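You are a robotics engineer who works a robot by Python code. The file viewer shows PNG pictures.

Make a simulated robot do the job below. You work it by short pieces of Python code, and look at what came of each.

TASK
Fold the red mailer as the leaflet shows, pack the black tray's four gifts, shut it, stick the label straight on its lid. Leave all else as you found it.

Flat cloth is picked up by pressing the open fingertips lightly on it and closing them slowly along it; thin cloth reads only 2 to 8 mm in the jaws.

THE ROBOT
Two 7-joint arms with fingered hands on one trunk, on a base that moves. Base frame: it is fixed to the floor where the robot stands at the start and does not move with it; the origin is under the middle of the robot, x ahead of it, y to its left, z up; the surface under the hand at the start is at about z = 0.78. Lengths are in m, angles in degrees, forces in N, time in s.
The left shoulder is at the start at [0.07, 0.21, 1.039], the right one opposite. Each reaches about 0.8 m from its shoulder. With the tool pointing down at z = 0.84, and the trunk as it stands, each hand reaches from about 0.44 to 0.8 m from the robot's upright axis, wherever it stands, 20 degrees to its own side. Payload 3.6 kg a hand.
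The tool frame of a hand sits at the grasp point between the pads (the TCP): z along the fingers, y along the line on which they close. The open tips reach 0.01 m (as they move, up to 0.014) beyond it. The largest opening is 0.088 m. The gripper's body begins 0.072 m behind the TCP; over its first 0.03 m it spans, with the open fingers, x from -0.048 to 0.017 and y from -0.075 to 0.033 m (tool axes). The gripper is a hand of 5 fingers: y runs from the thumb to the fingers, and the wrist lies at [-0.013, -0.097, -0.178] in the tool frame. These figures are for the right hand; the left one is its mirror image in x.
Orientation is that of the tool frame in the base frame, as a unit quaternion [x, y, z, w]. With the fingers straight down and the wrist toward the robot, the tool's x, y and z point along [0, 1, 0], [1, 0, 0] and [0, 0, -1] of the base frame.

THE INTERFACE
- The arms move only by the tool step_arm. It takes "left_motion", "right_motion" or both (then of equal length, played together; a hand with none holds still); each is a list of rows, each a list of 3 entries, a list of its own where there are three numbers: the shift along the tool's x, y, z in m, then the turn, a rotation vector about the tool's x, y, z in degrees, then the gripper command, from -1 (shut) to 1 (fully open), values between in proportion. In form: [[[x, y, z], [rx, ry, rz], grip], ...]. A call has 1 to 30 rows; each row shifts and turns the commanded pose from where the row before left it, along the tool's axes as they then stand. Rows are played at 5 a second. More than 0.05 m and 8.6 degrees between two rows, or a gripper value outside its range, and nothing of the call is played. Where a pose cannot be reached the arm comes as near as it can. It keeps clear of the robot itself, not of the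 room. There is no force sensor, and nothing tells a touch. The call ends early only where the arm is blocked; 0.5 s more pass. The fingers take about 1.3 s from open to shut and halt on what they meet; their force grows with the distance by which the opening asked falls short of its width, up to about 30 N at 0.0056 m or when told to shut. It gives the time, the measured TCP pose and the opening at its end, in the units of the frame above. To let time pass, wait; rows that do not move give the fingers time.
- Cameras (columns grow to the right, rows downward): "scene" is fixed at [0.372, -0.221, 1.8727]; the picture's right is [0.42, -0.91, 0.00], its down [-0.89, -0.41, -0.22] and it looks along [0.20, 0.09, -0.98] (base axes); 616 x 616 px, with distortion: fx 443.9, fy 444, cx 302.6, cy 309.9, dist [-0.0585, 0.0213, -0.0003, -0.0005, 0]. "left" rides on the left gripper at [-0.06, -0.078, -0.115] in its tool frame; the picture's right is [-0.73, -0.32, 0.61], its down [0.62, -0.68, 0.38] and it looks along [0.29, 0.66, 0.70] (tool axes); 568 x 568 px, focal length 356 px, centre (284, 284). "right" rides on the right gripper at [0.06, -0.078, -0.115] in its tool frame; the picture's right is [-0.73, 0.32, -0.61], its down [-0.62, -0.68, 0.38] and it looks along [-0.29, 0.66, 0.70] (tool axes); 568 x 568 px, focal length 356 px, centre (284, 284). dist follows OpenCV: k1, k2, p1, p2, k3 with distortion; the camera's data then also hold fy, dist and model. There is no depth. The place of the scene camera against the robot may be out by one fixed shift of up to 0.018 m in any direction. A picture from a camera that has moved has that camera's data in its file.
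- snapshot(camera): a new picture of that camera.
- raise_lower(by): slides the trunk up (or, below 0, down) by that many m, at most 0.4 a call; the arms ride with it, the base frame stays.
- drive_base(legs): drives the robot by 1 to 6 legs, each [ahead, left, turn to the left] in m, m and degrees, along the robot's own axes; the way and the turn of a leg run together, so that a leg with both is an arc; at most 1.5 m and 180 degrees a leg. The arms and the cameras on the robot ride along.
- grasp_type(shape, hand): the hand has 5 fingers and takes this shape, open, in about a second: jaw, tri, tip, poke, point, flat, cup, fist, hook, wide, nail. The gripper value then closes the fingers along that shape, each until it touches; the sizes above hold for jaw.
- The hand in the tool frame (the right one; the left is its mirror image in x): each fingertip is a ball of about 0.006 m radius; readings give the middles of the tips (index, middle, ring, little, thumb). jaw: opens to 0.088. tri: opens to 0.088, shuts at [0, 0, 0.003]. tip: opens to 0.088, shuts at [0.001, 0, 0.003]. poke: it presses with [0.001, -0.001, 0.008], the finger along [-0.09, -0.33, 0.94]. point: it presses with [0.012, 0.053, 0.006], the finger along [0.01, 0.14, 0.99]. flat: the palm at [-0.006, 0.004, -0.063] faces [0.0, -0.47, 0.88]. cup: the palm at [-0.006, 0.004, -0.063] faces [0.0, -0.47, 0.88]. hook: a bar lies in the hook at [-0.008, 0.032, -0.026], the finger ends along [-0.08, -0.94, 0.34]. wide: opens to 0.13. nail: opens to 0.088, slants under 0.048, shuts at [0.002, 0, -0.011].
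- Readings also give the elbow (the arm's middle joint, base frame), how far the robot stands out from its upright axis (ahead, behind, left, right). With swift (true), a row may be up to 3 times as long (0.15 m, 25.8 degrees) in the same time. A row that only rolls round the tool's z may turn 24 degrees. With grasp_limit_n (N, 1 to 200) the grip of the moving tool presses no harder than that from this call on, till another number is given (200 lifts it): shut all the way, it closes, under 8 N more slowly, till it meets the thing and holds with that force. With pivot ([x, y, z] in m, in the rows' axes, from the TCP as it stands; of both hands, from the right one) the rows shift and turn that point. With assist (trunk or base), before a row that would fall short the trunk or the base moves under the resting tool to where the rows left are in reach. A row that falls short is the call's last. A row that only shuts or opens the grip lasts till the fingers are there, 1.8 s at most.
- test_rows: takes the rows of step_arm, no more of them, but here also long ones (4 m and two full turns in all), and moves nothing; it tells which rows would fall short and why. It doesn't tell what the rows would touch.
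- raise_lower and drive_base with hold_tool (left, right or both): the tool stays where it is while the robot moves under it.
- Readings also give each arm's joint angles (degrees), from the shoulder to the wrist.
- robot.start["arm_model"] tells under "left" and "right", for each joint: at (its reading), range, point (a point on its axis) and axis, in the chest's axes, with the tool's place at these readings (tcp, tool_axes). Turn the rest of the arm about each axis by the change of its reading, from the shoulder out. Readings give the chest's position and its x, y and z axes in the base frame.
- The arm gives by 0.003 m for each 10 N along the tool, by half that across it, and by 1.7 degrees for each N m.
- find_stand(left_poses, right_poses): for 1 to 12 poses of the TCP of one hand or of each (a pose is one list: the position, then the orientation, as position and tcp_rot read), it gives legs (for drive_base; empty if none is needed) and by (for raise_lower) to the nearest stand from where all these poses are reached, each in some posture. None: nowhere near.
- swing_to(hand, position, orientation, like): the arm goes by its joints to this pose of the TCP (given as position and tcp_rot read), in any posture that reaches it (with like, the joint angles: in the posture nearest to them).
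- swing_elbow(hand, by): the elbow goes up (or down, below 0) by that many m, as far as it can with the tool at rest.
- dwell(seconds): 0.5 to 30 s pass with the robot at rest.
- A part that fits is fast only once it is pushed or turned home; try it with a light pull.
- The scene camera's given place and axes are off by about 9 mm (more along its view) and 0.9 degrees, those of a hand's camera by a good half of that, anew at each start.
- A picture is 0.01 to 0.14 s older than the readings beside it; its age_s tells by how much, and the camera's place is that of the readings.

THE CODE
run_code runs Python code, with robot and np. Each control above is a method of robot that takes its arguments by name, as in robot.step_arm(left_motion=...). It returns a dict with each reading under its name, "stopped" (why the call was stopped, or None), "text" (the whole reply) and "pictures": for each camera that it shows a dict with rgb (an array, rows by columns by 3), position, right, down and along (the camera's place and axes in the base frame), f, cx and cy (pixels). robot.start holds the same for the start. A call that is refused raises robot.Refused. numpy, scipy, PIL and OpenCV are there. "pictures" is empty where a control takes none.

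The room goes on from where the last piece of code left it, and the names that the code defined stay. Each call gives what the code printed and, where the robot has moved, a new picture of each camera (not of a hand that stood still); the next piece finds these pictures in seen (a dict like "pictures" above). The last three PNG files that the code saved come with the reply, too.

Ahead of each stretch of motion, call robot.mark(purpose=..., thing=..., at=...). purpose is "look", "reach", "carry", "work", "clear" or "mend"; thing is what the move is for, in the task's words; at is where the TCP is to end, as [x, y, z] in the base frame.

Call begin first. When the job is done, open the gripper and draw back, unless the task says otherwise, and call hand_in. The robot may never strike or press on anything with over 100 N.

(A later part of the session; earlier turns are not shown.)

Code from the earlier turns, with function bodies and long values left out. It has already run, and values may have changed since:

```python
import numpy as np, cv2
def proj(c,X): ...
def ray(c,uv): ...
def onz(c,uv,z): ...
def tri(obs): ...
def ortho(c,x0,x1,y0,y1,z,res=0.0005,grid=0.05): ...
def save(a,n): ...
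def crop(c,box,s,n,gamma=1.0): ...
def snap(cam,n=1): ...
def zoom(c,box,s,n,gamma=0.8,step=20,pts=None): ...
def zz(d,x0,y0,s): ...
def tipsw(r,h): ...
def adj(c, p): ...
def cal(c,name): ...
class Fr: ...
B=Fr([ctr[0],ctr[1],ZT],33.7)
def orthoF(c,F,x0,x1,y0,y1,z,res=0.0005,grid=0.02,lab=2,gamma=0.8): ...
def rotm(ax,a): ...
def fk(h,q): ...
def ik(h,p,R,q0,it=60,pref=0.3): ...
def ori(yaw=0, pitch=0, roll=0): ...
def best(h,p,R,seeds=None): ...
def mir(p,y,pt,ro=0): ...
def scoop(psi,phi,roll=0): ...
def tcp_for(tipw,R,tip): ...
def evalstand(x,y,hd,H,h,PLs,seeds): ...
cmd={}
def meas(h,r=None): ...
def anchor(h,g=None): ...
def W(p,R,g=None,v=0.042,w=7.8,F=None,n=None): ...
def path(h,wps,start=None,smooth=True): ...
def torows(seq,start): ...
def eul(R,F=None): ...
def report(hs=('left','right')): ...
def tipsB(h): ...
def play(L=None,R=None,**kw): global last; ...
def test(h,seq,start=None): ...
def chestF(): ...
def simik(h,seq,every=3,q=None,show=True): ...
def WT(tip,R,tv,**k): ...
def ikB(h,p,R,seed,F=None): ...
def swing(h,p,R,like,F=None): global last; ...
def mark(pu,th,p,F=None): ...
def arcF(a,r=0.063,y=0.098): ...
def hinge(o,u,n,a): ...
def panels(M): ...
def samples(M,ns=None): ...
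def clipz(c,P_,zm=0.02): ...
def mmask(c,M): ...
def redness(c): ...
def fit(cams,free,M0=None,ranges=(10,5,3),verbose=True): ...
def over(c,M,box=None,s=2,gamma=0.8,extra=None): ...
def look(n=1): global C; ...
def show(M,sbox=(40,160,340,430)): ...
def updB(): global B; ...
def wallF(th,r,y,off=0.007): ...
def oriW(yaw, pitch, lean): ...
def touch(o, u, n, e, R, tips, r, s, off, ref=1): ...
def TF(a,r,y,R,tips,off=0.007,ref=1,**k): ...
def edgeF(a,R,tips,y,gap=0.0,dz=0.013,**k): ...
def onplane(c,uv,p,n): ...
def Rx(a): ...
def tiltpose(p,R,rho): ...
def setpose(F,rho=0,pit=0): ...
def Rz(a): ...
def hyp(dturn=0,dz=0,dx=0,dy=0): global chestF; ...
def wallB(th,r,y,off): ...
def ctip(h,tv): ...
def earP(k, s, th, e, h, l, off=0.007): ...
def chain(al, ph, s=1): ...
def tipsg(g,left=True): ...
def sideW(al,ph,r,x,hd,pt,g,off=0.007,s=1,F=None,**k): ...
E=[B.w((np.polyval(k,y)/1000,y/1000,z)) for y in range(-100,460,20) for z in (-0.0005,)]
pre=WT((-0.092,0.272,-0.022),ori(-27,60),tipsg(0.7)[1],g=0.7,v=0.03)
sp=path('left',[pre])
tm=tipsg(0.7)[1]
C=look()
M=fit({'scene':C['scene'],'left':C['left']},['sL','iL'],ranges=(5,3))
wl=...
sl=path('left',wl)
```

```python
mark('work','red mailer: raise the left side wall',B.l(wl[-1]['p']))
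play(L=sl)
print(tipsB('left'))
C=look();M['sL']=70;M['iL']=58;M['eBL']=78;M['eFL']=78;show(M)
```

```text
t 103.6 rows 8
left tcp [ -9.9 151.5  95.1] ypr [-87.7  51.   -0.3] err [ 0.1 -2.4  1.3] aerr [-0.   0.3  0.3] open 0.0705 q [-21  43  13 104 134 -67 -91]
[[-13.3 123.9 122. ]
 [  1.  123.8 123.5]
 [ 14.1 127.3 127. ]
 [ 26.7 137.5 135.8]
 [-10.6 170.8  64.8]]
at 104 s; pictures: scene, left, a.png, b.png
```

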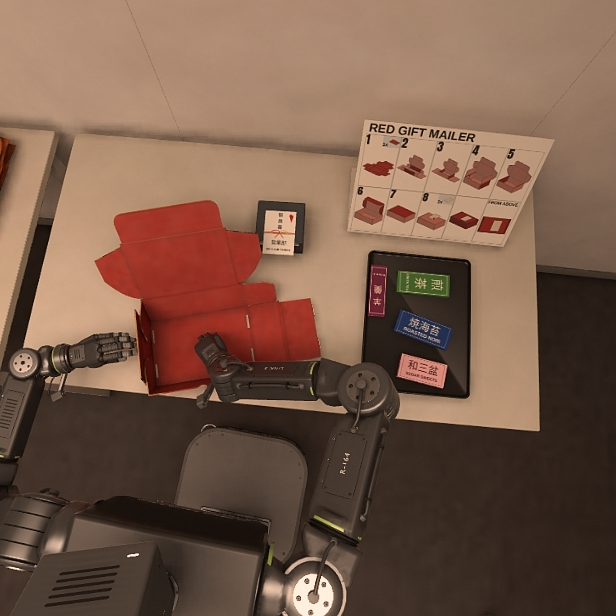

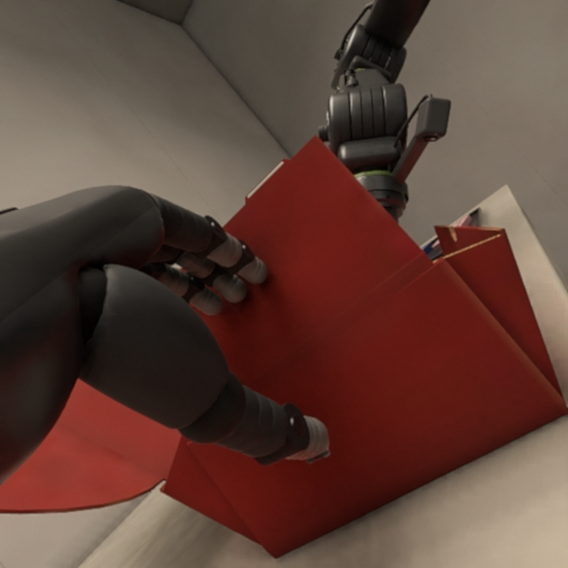

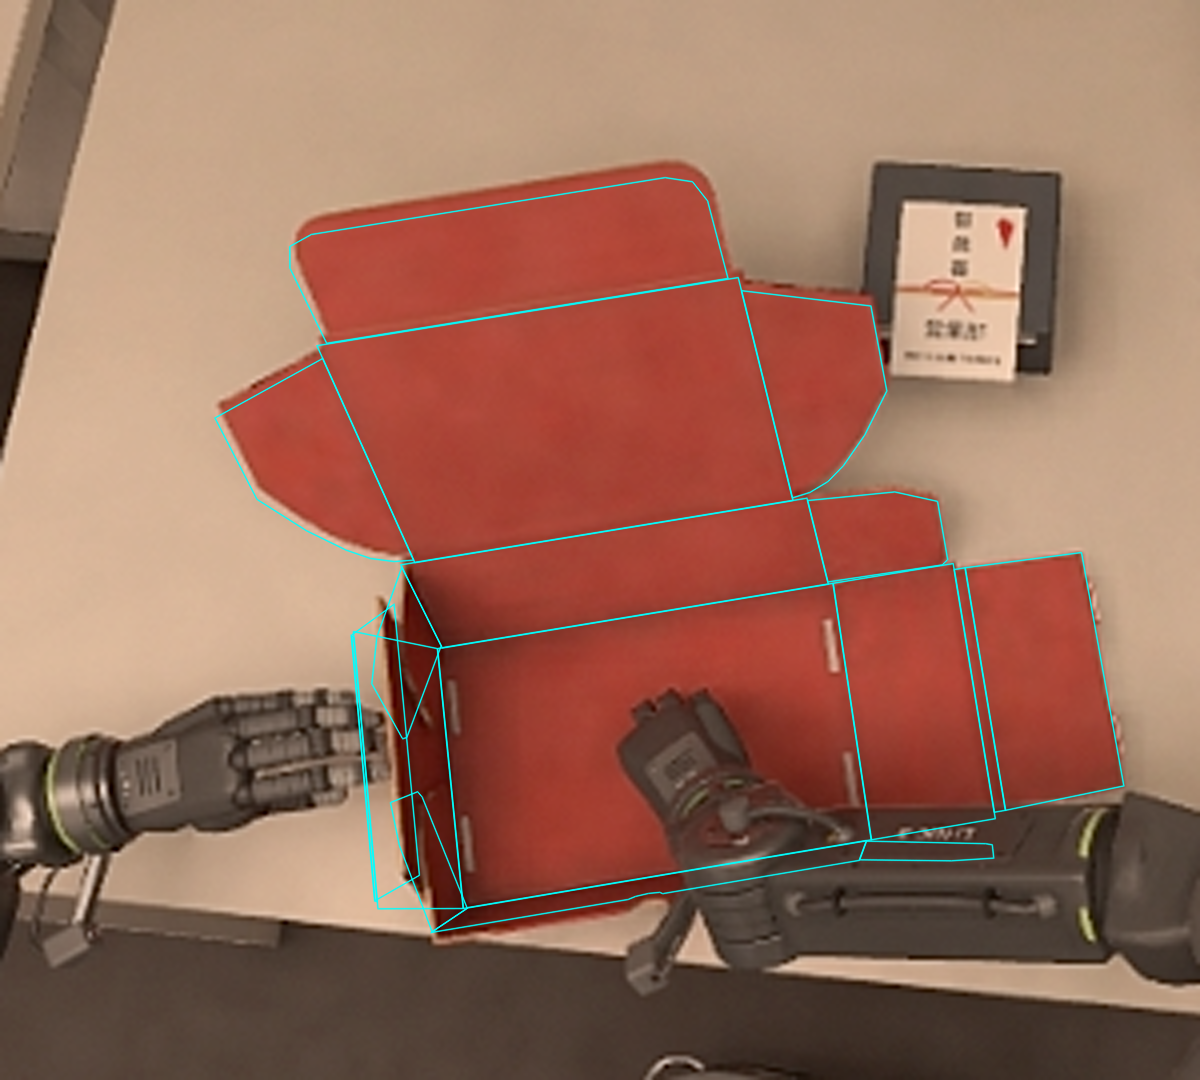

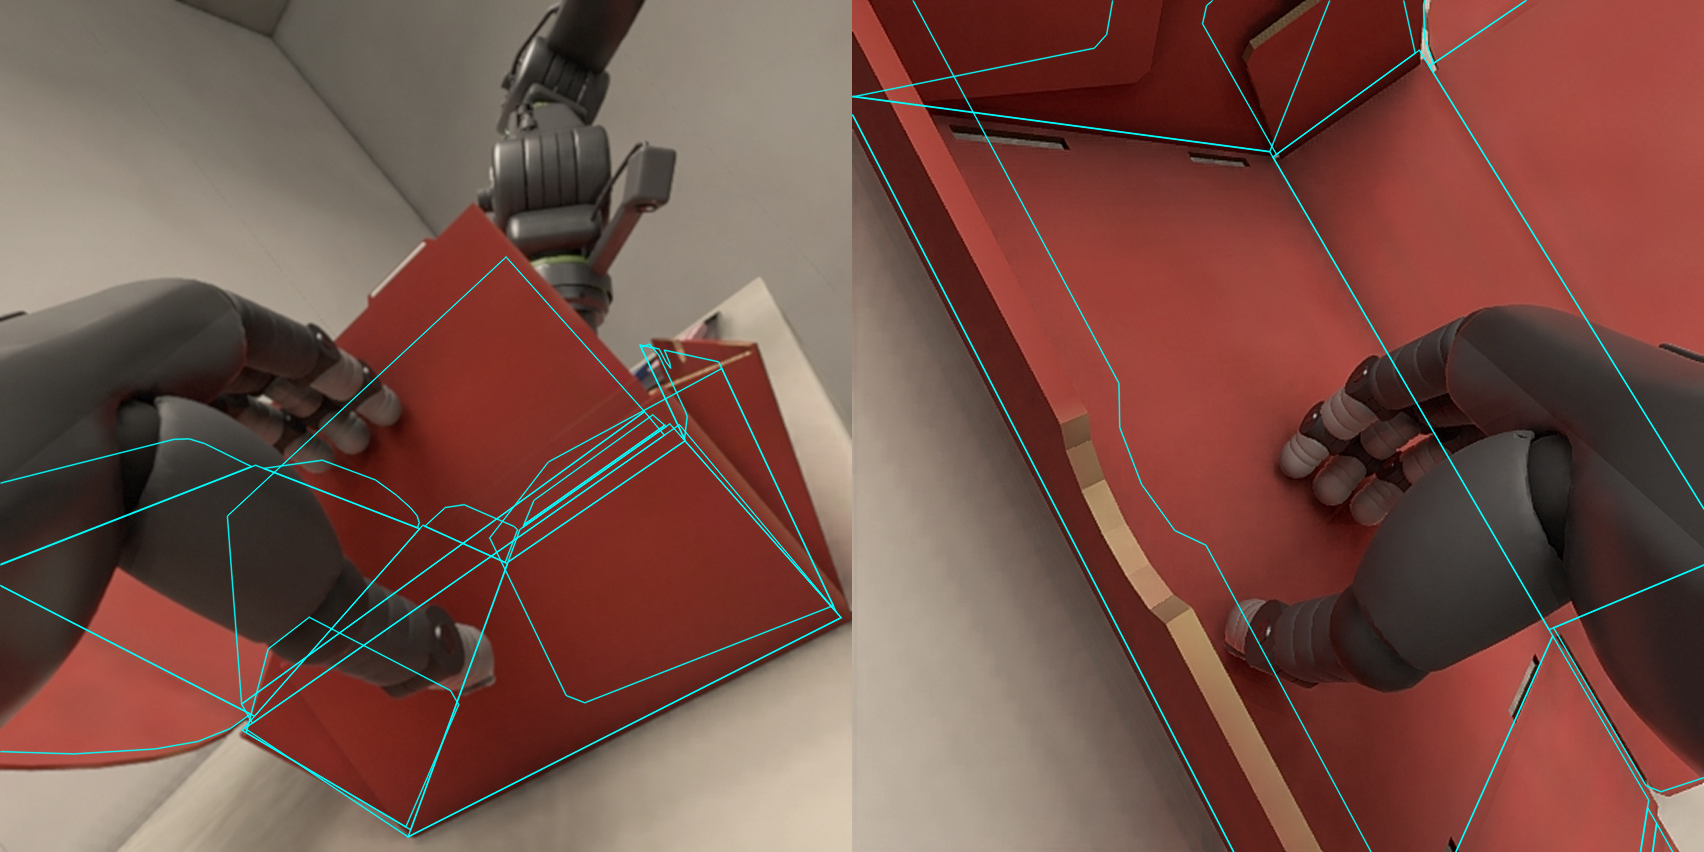

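```python
M['sL']=88;M['iL']=15;M['front']=72;M['back']=58;M['eBL']=88;M['eFL']=88
M=fit({'scene':C['scene'],'left':C['left'],'right':C['right']},['sL','iL','front','back','lid'],ranges=(8,5,3))
wl=[sideW(*a,v=0.016) for a in ((90,20,0.061,0.003,-89,48,0.7,0.007),(93,42,0.062,0.003,-90,42,0.7,0.007),(93,66,0.059,0.003,-90,35,0.7,0.007),(91,92,0.055,0.003,-90,27,0.6,0.007))]
sl=path('left',wl)
for p,R,g in sl: print((np.array([B.l(p+R@t) for t in tipsg(g)[[1,4]]])*1000).round().tolist())
simik('left',sl,every=3);print(tipsB('right'))
```

```text
{'sL': 85.9, 'iL': 22.5, 'front': 68.3, 'back': 57.2, 'lid': -3.9} n [373, 183, 77] mad 0.56
[[2.0, 117.0, 141.0], [-8.0, 174.0, 78.0]]
[[3.0, 105.0, 143.0], [-6.0, 165.0, 81.0]]
[[3.0, 87.0, 137.0], [-6.0, 151.0, 78.0]]
[[3.0, 73.0, 126.0], [-6.0, 141.0, 72.0]]
[[3.0, 65.0, 108.0], [-6.0, 138.0, 61.0]]
[[3.0, 64.0, 87.0], [-6.0, 139.0, 51.0]]
0 [-19.  45.  13. 106. 132. -67. -87.] e0.0 a0.0 m14 elb [-278.  436.  167.] wr [  0. 345. 154.]
3 [-13.  49.   4. 111. 120. -59. -77.] e0.0 a0.0 m22 elb [-249.  439.  177.] wr [  7. 295. 177.]
5 [ -8.  56.  -6. 113. 109. -53. -68.] e0.0 a0.0 m27 elb [-224.  448.  199.] wr [  7. 269. 185.]
min margin 14.4 bad 0
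[[-13.   -6.2   7.4]
 [ -5.3 -17.7   8.1]
 [  1.  -30.6  11.8]
 [  8.6 -39.2  21.3]
 [-56.4 -35.7   7.8]]
at 104 s; pictures: none, as the robot has not moved
```

```python
wl=[sideW(*a,v=0.015) for a in ((88,24,0.058,0.006,-89,48,0.7,0.007),(92,45,0.061,0.010,-90,42,0.7,0.007),(91,70,0.058,0.012,-90,34,0.7,0.007))]
sl=path('left',wl)
mark('work','red mailer: fold the left inner wall over',B.l(wl[-1]['p']))
play(L=sl)
print(tipsB('left'))
C=look();M['sL']=92;M['iL']=68;M['eBL']=100;M['eFL']=95;show(M)
```

```text
t 105.5 rows 5
left tcp [  1.7 107.1  90.5] ypr [-89.5  34.5  -0. ] err [-1.3  1.5  3.1] aerr [-0.5  0.   0.5] open 0.0776 q [-11  54   0 111 118 -55 -74]
[[ -2.1  68.3 111.7]
 [ 11.7  66.9 115.2]
 [ 25.   71.1 116. ]
 [ 38.3  79.5 127. ]
 [  1.4 141.7  63.2]]
at 106 s; pictures: scene, left, a.png, b.png
```

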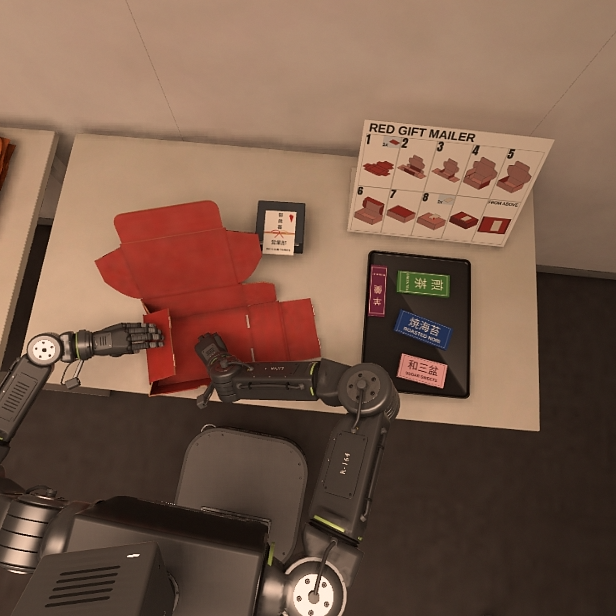

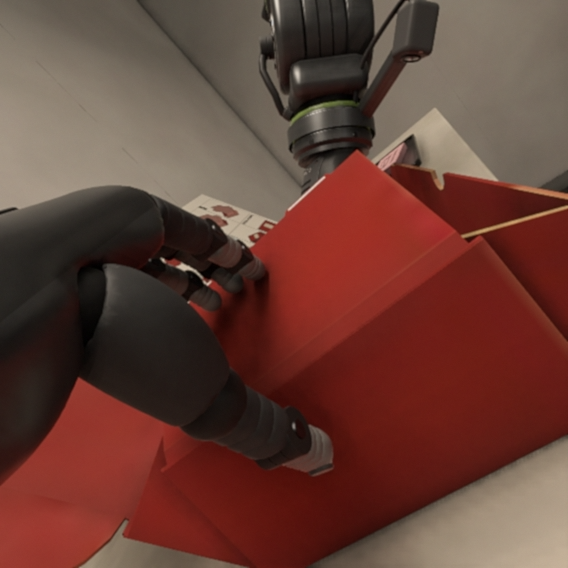

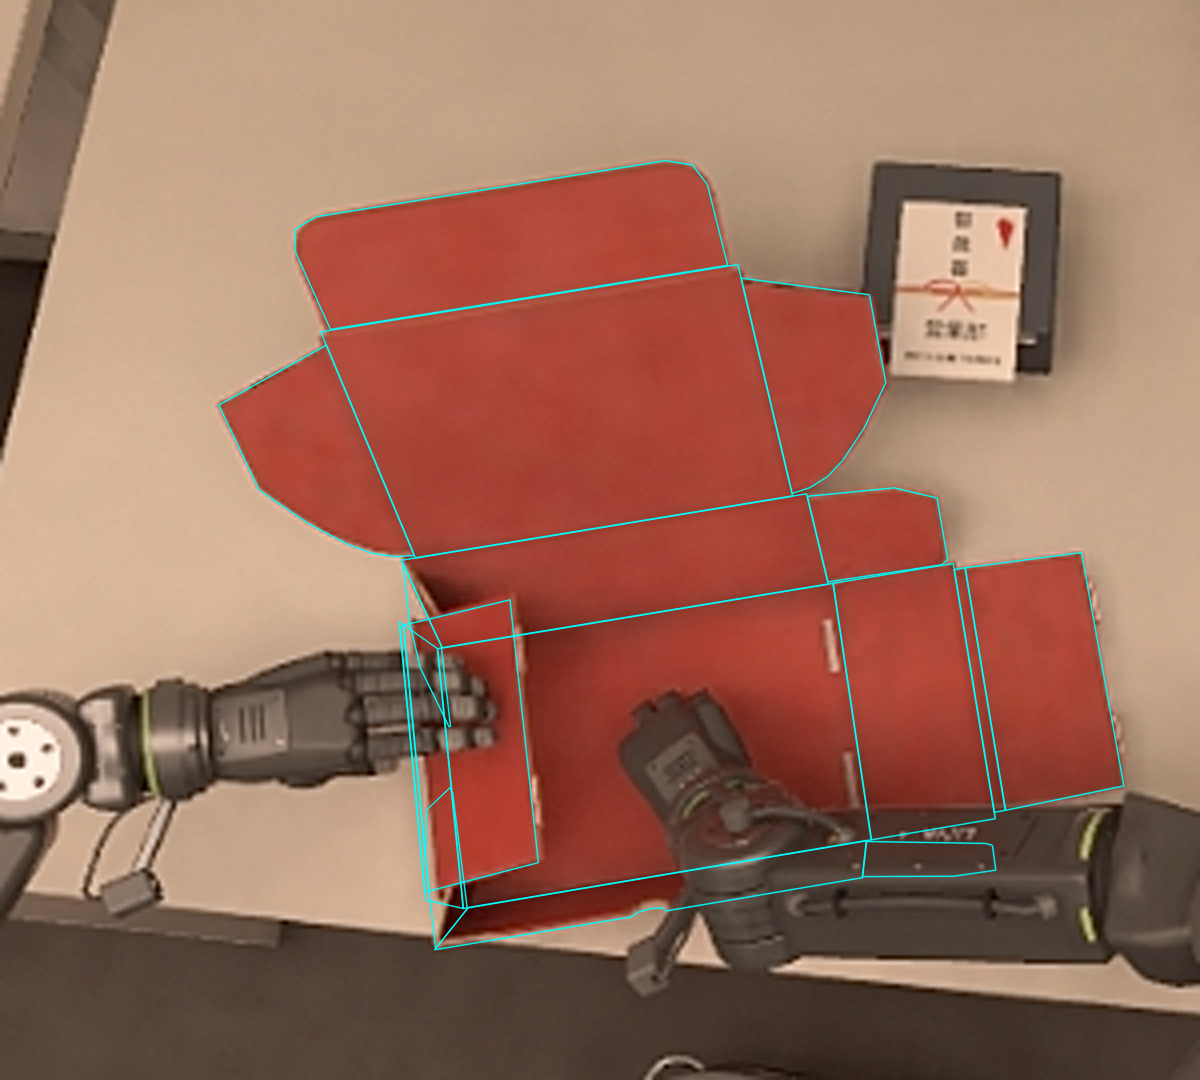

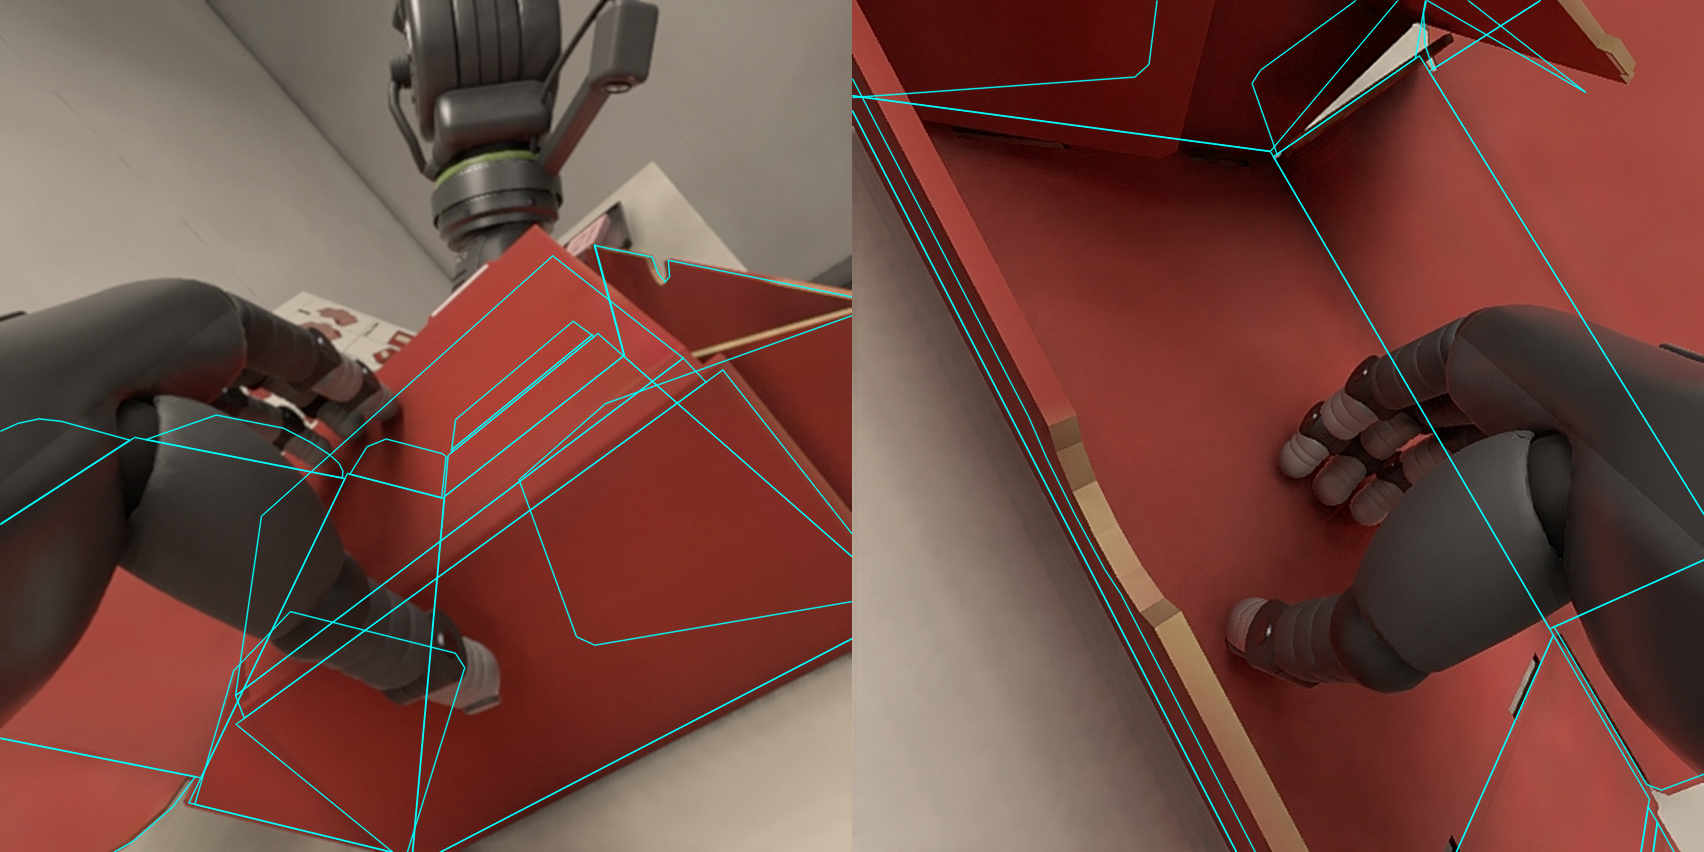

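```python
M['sL']=96;M['iL']=56
M=fit({'scene':C['scene'],'left':C['left']},['x','y','yaw','sL','iL','front','back','lid'],ranges=(8,5,3));updB()
M['eBL']=118;M['eFL']=108
a=over(C['right'],None,(0,0,568,200),3,gamma=0.5);b=over(C['right'],M,(0,0,568,200),3,gamma=0.5)
save(np.vstack([a,b]),'a.png');save(over(C['left'],M,None,2,gamma=0.6),'b.png')
```

```text
{'x': -30.5, 'y': -34.1, 'yaw': 0.5, 'sL': 98.1, 'iL': 51.6, 'front': 69.3, 'back': 57.3, 'lid': -3.9} n [289, 107] mad 0.48
at 106 s; pictures: a.png, b.png
```

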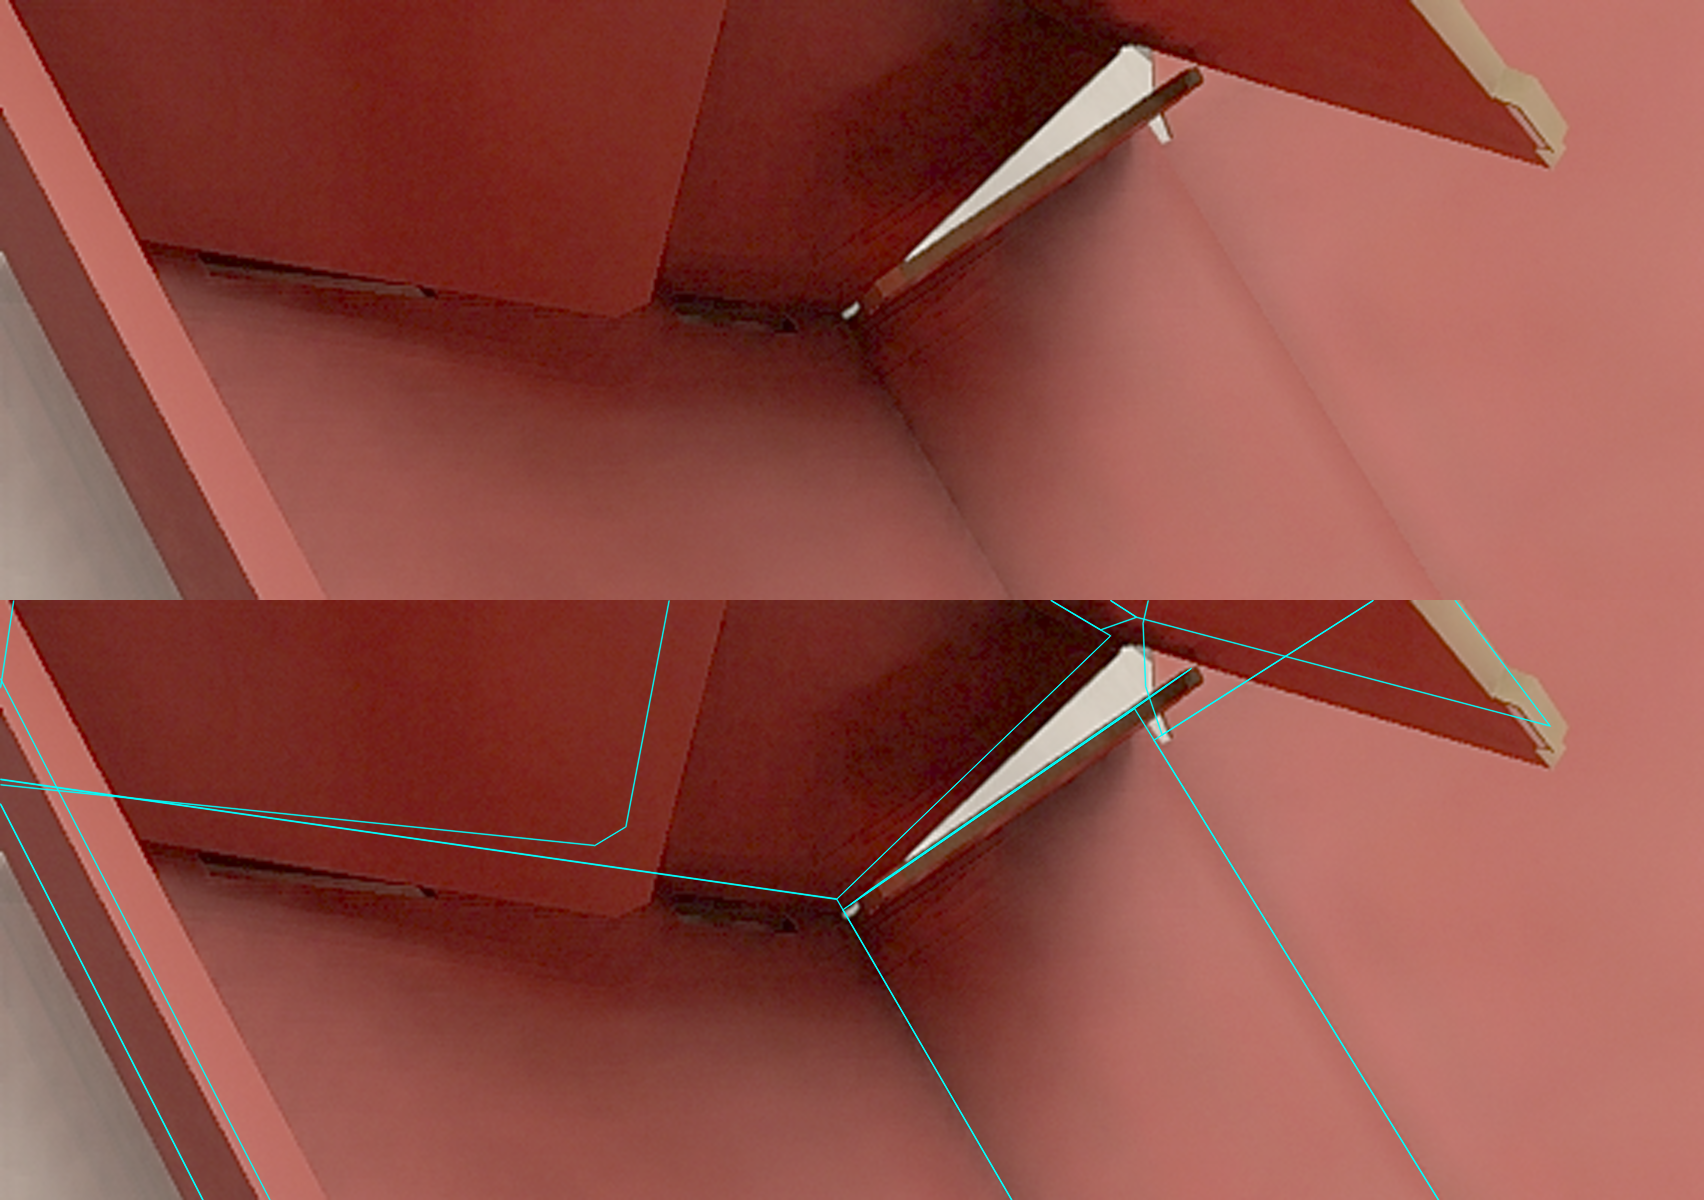

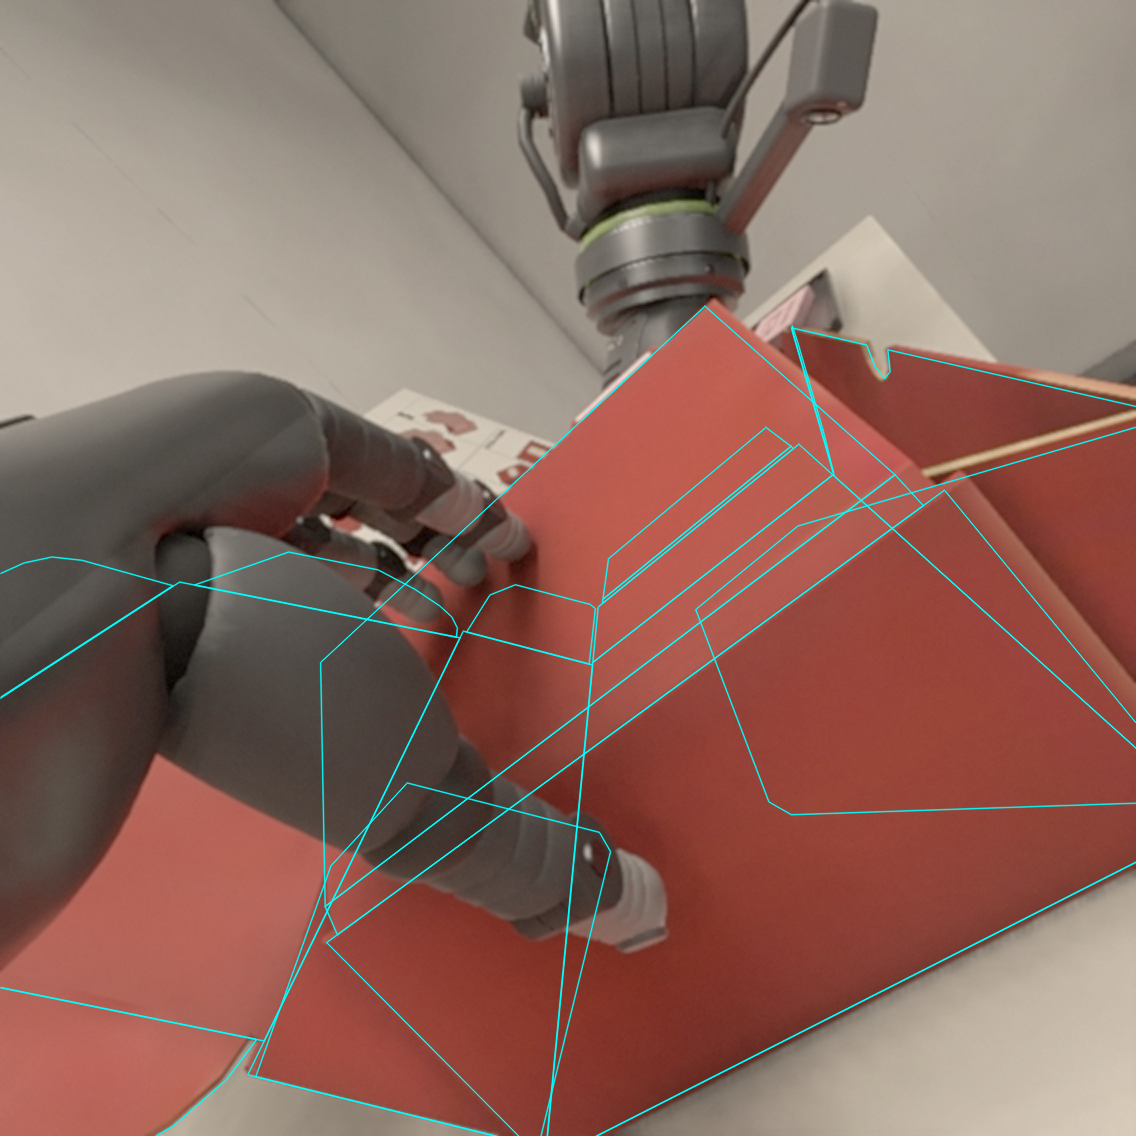

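```python
def lidpts(back,lid,tuck):
    a=np.radians([back,back+lid,back+lid+tuck]);L_=[0.076,0.16,0.069]
    P=np.array([0.082,0.001])+np.cumsum([[l*np.cos(x),l*np.sin(x)] for l,x in zip(L_,a)],0);return P
for st in ((57.3,-3.9,5),(66,2,7),(76,6,8),(88,10,9)): print(st,(lidpts(*st)*1000).round().tolist())
pL=B.l(cmd['left'][0]);RL=B.R.T@cmd['left'][1]
sl=path('left',[W(pL+[0,0.006,-0.005],RL,v=0.004)])
Rf=ori(20,0)
wr=[W((-0.033,-0.021,0.012),ori(28,2),n=2),W((-0.036,-0.020,0.06),ori(24,1),g=0.3),W((-0.06,-0.016,0.092),Rf,g=0.6),W((-0.087,-0.012,0.082),Rf,v=0.03),W((-0.084,-0.012,0.060),Rf,v=0.02),W((-0.063,-0.012,0.062),Rf,v=0.008)]
sr=path('right',wr)
simik('right',sr,every=2)
tr=tipsg(1,False)[1];Rh=ori(8,8)
wr2=[W((-0.069,-0.013,0.075),Rf,v=0.02),W((-0.062,-0.016,0.11),Rf,g=0.8),WT((0.13,0.0,0.26),ori(12,8),tr,g=1,v=0.047),WT((0.255,0.02,0.282),Rh,tr,v=0.047),WT((0.274,0.02,0.236),Rh,tr,v=0.03)]
sr2=path('right',wr2,start=sr[-1]);simik('right',sr+sr2,every=3)
```

```text
(57.3, -3.9, 5) [[123.0, 65.0], [218.0, 193.0], [255.0, 252.0]]
(66, 2, 7) [[113.0, 70.0], [173.0, 219.0], [191.0, 285.0]]
(76, 6, 8) [[100.0, 75.0], [123.0, 233.0], [123.0, 302.0]]
(88, 10, 9) [[85.0, 77.0], [62.0, 235.0], [42.0, 301.0]]
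0 [  77.   15. -113.  106.   29.  -48.   71.] e0.0 a0.0 m33 elb [-203. -337.  296.] wr [-117.  -83.  180.]
2 [  79.   16. -108.  111.   35.  -56.   70.] e0.0 a0.0 m24 elb [-202. -342.  311.] wr [-121.  -74.  227.]
4 [  84.   15. -109.  124.   36.  -68.   83.] e0.0 a0.0 m13 elb [-194. -339.  339.] wr [-172.  -57.  262.]
6 [  81.   15. -110.  120.   33.  -66.   83.] e0.0 a0.0 m14 elb [-195. -336.  322.] wr [-167.  -57.  238.]
8 [  81.   14. -109.  117.   35.  -64.   80.] e0.0 a0.0 m16 elb [-194. -334.  323.] wr [-150.  -57.  240.]
min margin 13.2 bad 0
0 [  77.   15. -113.  106.   29.  -48.   71.] e0.0 a0.0 m33 elb [-203. -337.  296.] wr [-117.  -83.  180.]
3 [  84.   16. -106.  118.   39.  -65.   76.] e0.0 a0.0 m16 elb [-197. -342.  336.] wr [-141.  -63.  268.]
6 [  81.   15. -110.  120.   33.  -66.   83.] e0.0 a0.0 m14 elb [-195. -336.  322.] wr [-167.  -57.  238.]
9 [  84.   15. -109.  120.   37.  -65.   81.] e0.0 a0.0 m15 elb [-193. -337.  338.] wr [-155.  -58.  257.]
12 [ 100.   14. -103.  116.   53.  -63.   79.] e0.0 a0.0 m18 elb [-192. -332.  424.] wr [-116.  -58.  357.]
15 [105.   6. -99.  93.  64. -59.  68.] e0.0 a0.0 m22 elb [-179. -289.  455.] wr [-32. -38. 420.]
18 [100. -16. -94.  44.  74. -55.  40.] e0.0 a0.0 m6 elb [-155. -174.  423.] wr [ 85.  -8. 441.]
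20 [ 93. -23. -92.  30.  71. -51.  33.] e0.0 a0.0 m0 elb [-154. -142.  389.] wr [106.  -7. 395.]
min margin 0.4 bad 0
at 106 s; pictures: none, as the robot has not moved
```

```python
mark('work','red mailer: stand the front wall up so its ear goes under the inner wall',(-0.063,-0.012,0.062))
play(L=sl,R=sr)
print(tipsB('left'),tipsB('right'))
C=look();M['front']=81;M['sL']=93;M['iL']=63;M['eFL']=100;M['eBL']=108
M=fit({'scene':C['scene'],'left':C['left']},['x','y','yaw','sL','iL','front','back','lid'],ranges=(8,5,3));show(M)
```

```text
t 108.0 rows 9
left tcp [  1.8 110.1  83.8] ypr [-89.1  34.3   0.1] err [-0.3 -0.1  1.4] aerr [-0.3 -0.1  0.6] open 0.0761 q [-12  54   0 110 119 -55 -76]
right tcp [-62.  -10.1  63.1] ypr [20.3 -0.5 -0. ] err [1.  1.9 1.1] aerr [-0.2  0.4  0.3] open 0.0702 q [  84   13 -112  118   35  -63   83]
[[ -1.8  71.2 104.9]
 [ 12.1  73.5 104.3]
 [ 25.4  74.2 109.2]
 [ 38.5  82.7 120.3]
 [  1.2 144.8  56.6]] [[ -26.3   10.2   59.5]
 [ -19.6   -4.5   58.8]
 [ -14.9  -17.2   62.6]
 [ -13.5  -29.5   75.3]
 [-103.2  -25.7   61.2]]
{'x': -25.2, 'y': -35.5, 'yaw': 1.5, 'sL': 97.1, 'iL': 58.1, 'front': 71.5, 'back': 56.7, 'lid': -3.6} n [325, 131] mad 0.58
at 108 s; pictures: scene, right, left, a.png, b.png
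```

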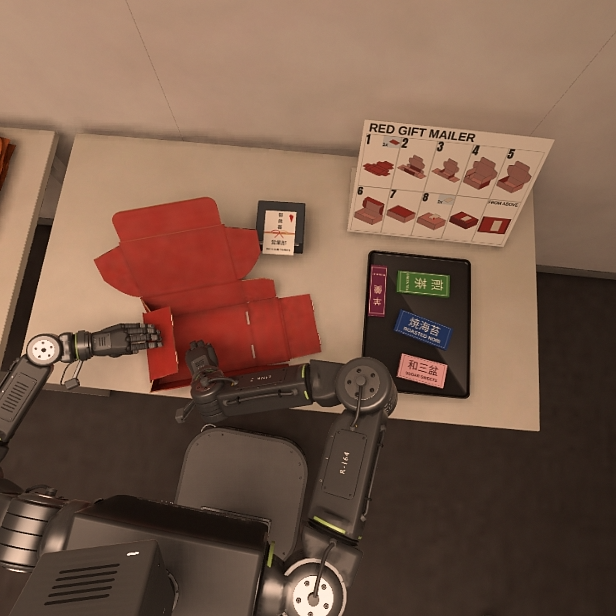

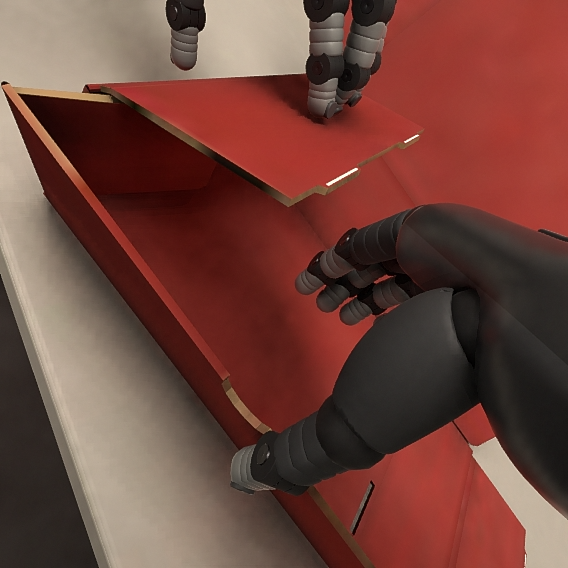

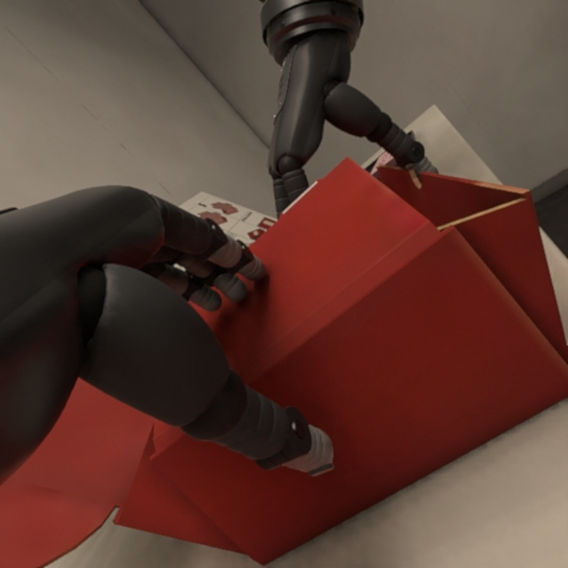

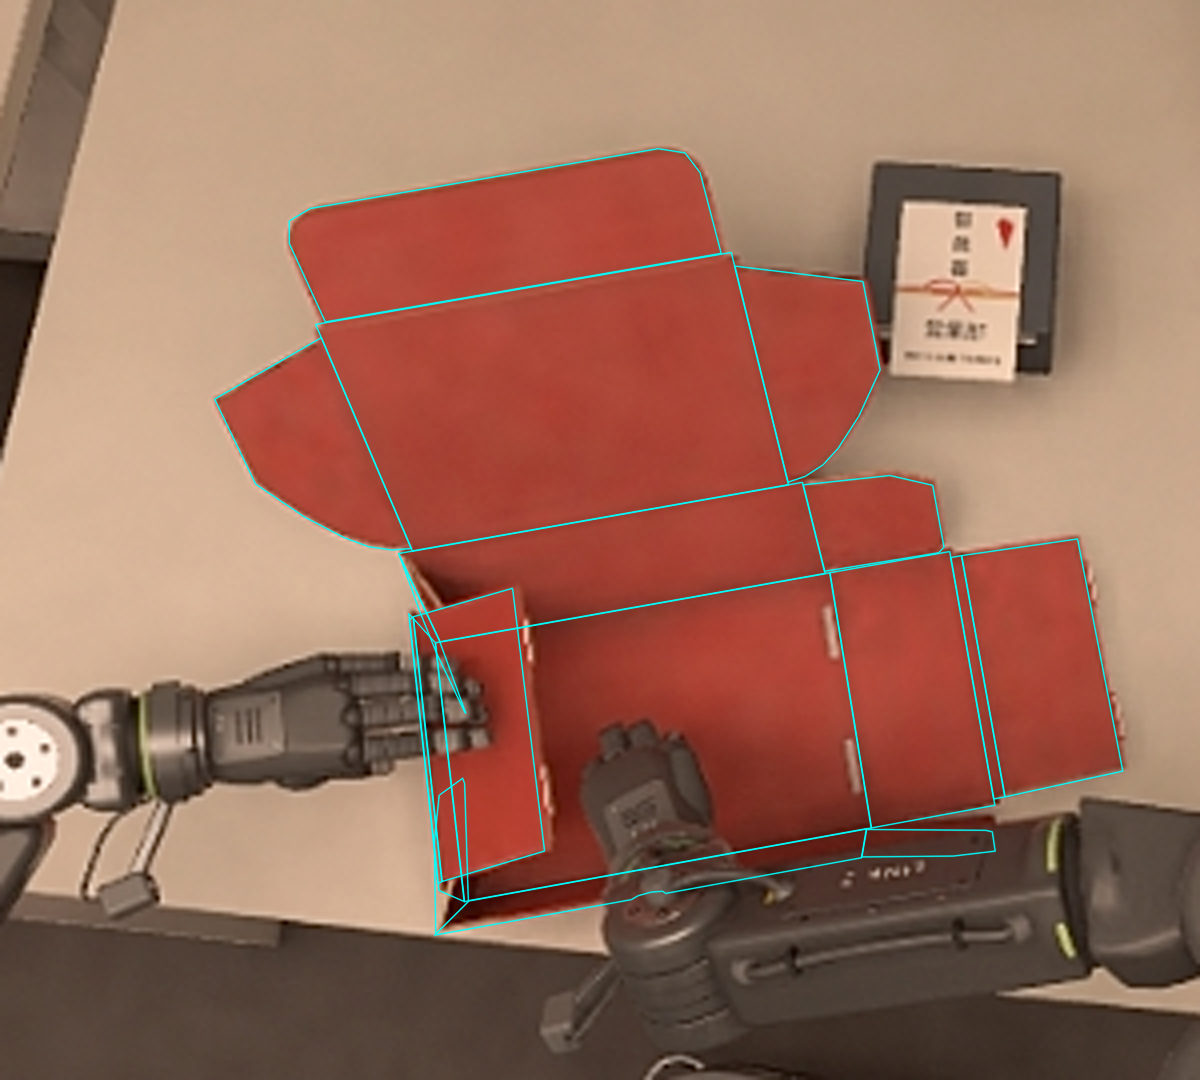

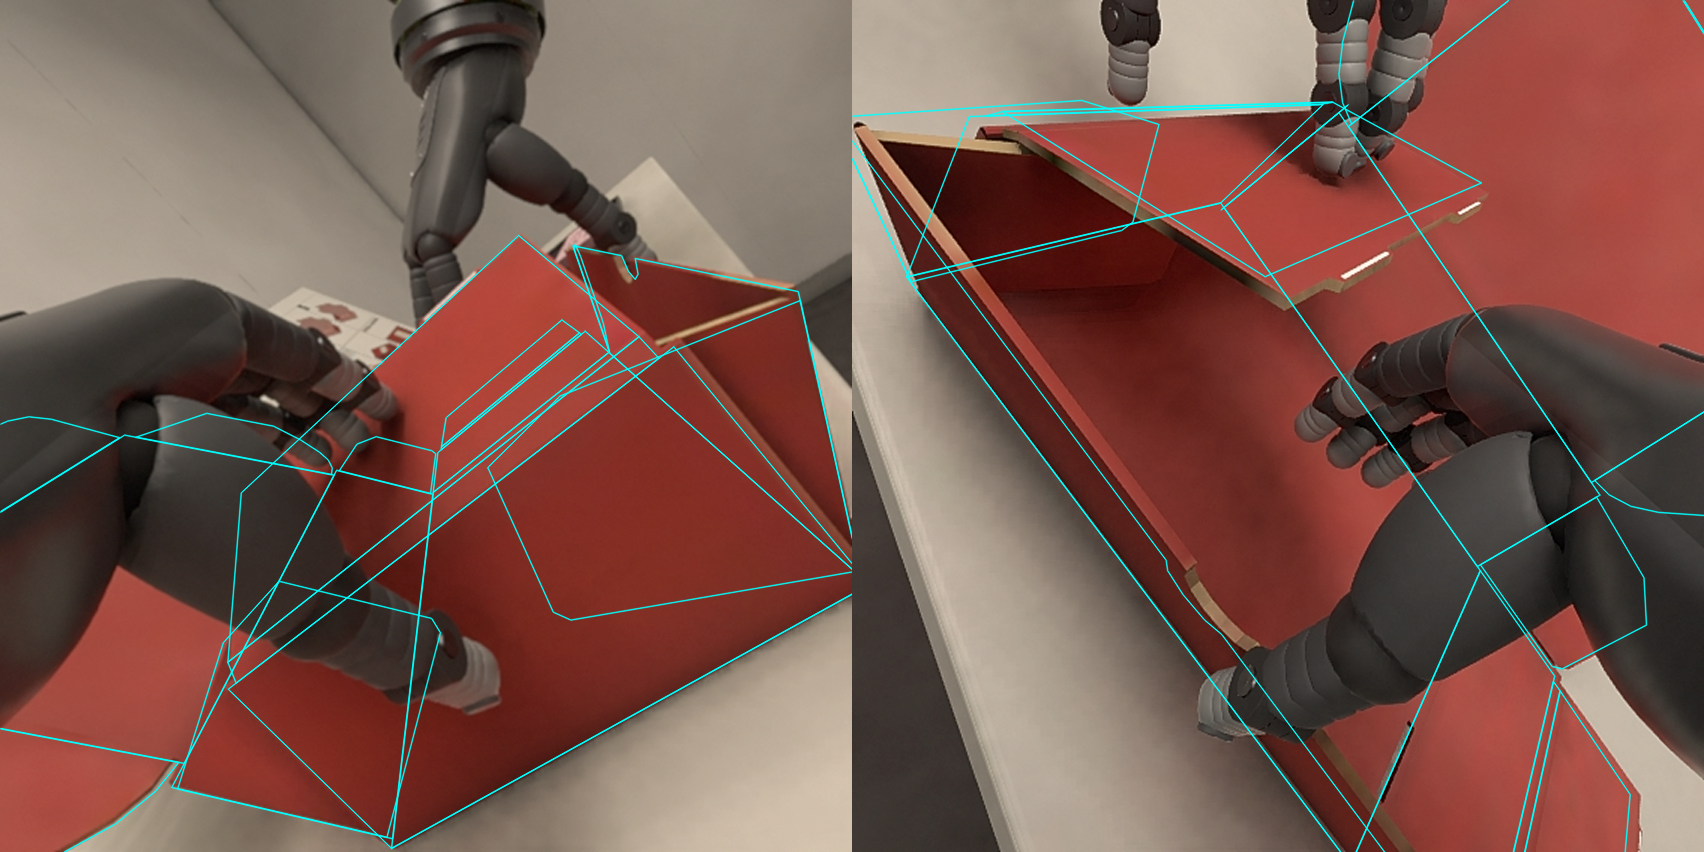

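```python
updB()
pL=B.l(cmd['left'][0]);RL=B.R.T@cmd['left'][1];pR=B.l(cmd['right'][0]);RR=B.R.T@cmd['right'][1]
sl=path('left',[W(pL+[0.003,0.016,0.0],RL,v=0.005)])
sr=path('right',[W(pR,RR,n=3),W(pR+[0.008,0,-0.003],RR,v=0.004)])
mark('work','red mailer: square the left outer wall, stand the front wall up',pR+[0.008,0,-0.003])
play(L=sl,R=sr)
print(tipsB('left'),tipsB('right'))
C=look();M['front']=79;M['sL']=92;M['iL']=67;M['eFL']=100;M['eBL']=108
M=fit({'scene':C['scene'],'left':C['left']},['x','y','yaw','sL','iL','front','back','lid'],ranges=(8,5,3));show(M)
```

```text
t 109.7 rows 6
left tcp [ -0.7 127.7  83.5] ypr [-90.2  34.3   0. ] err [-2.5 -0.   1.1] aerr [-0.3 -0.   0.5] open 0.0765 q [-14  54   2 109 121 -57 -78]
right tcp [-61.9  -7.8  60.7] ypr [19.2 -0.6 -0.1] err [-1.4  1.5  1.7] aerr [-0.3  0.5  0.3] open 0.0692 q [  84   13 -112  116   36  -62   82]
[[ -5.1  88.8 104.6]
 [  8.3  89.6 106. ]
 [ 22.2  91.3 108.9]
 [ 35.5  99.5 120. ]
 [ -0.6 162.4  56.3]] [[ -25.9   11.9   57. ]
 [ -19.5   -2.9   56.3]
 [ -15.   -15.7   60.1]
 [ -12.9  -27.6   72.3]
 [-102.1  -20.3   59.3]]
{'x': -23.4, 'y': -35.7, 'yaw': 1.9, 'sL': 93.6, 'iL': 53.8, 'front': 77.8, 'back': 55.1, 'lid': -2.6} n [342, 153] mad 0.51
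at 110 s; pictures: scene, right, left, a.png, b.png
```

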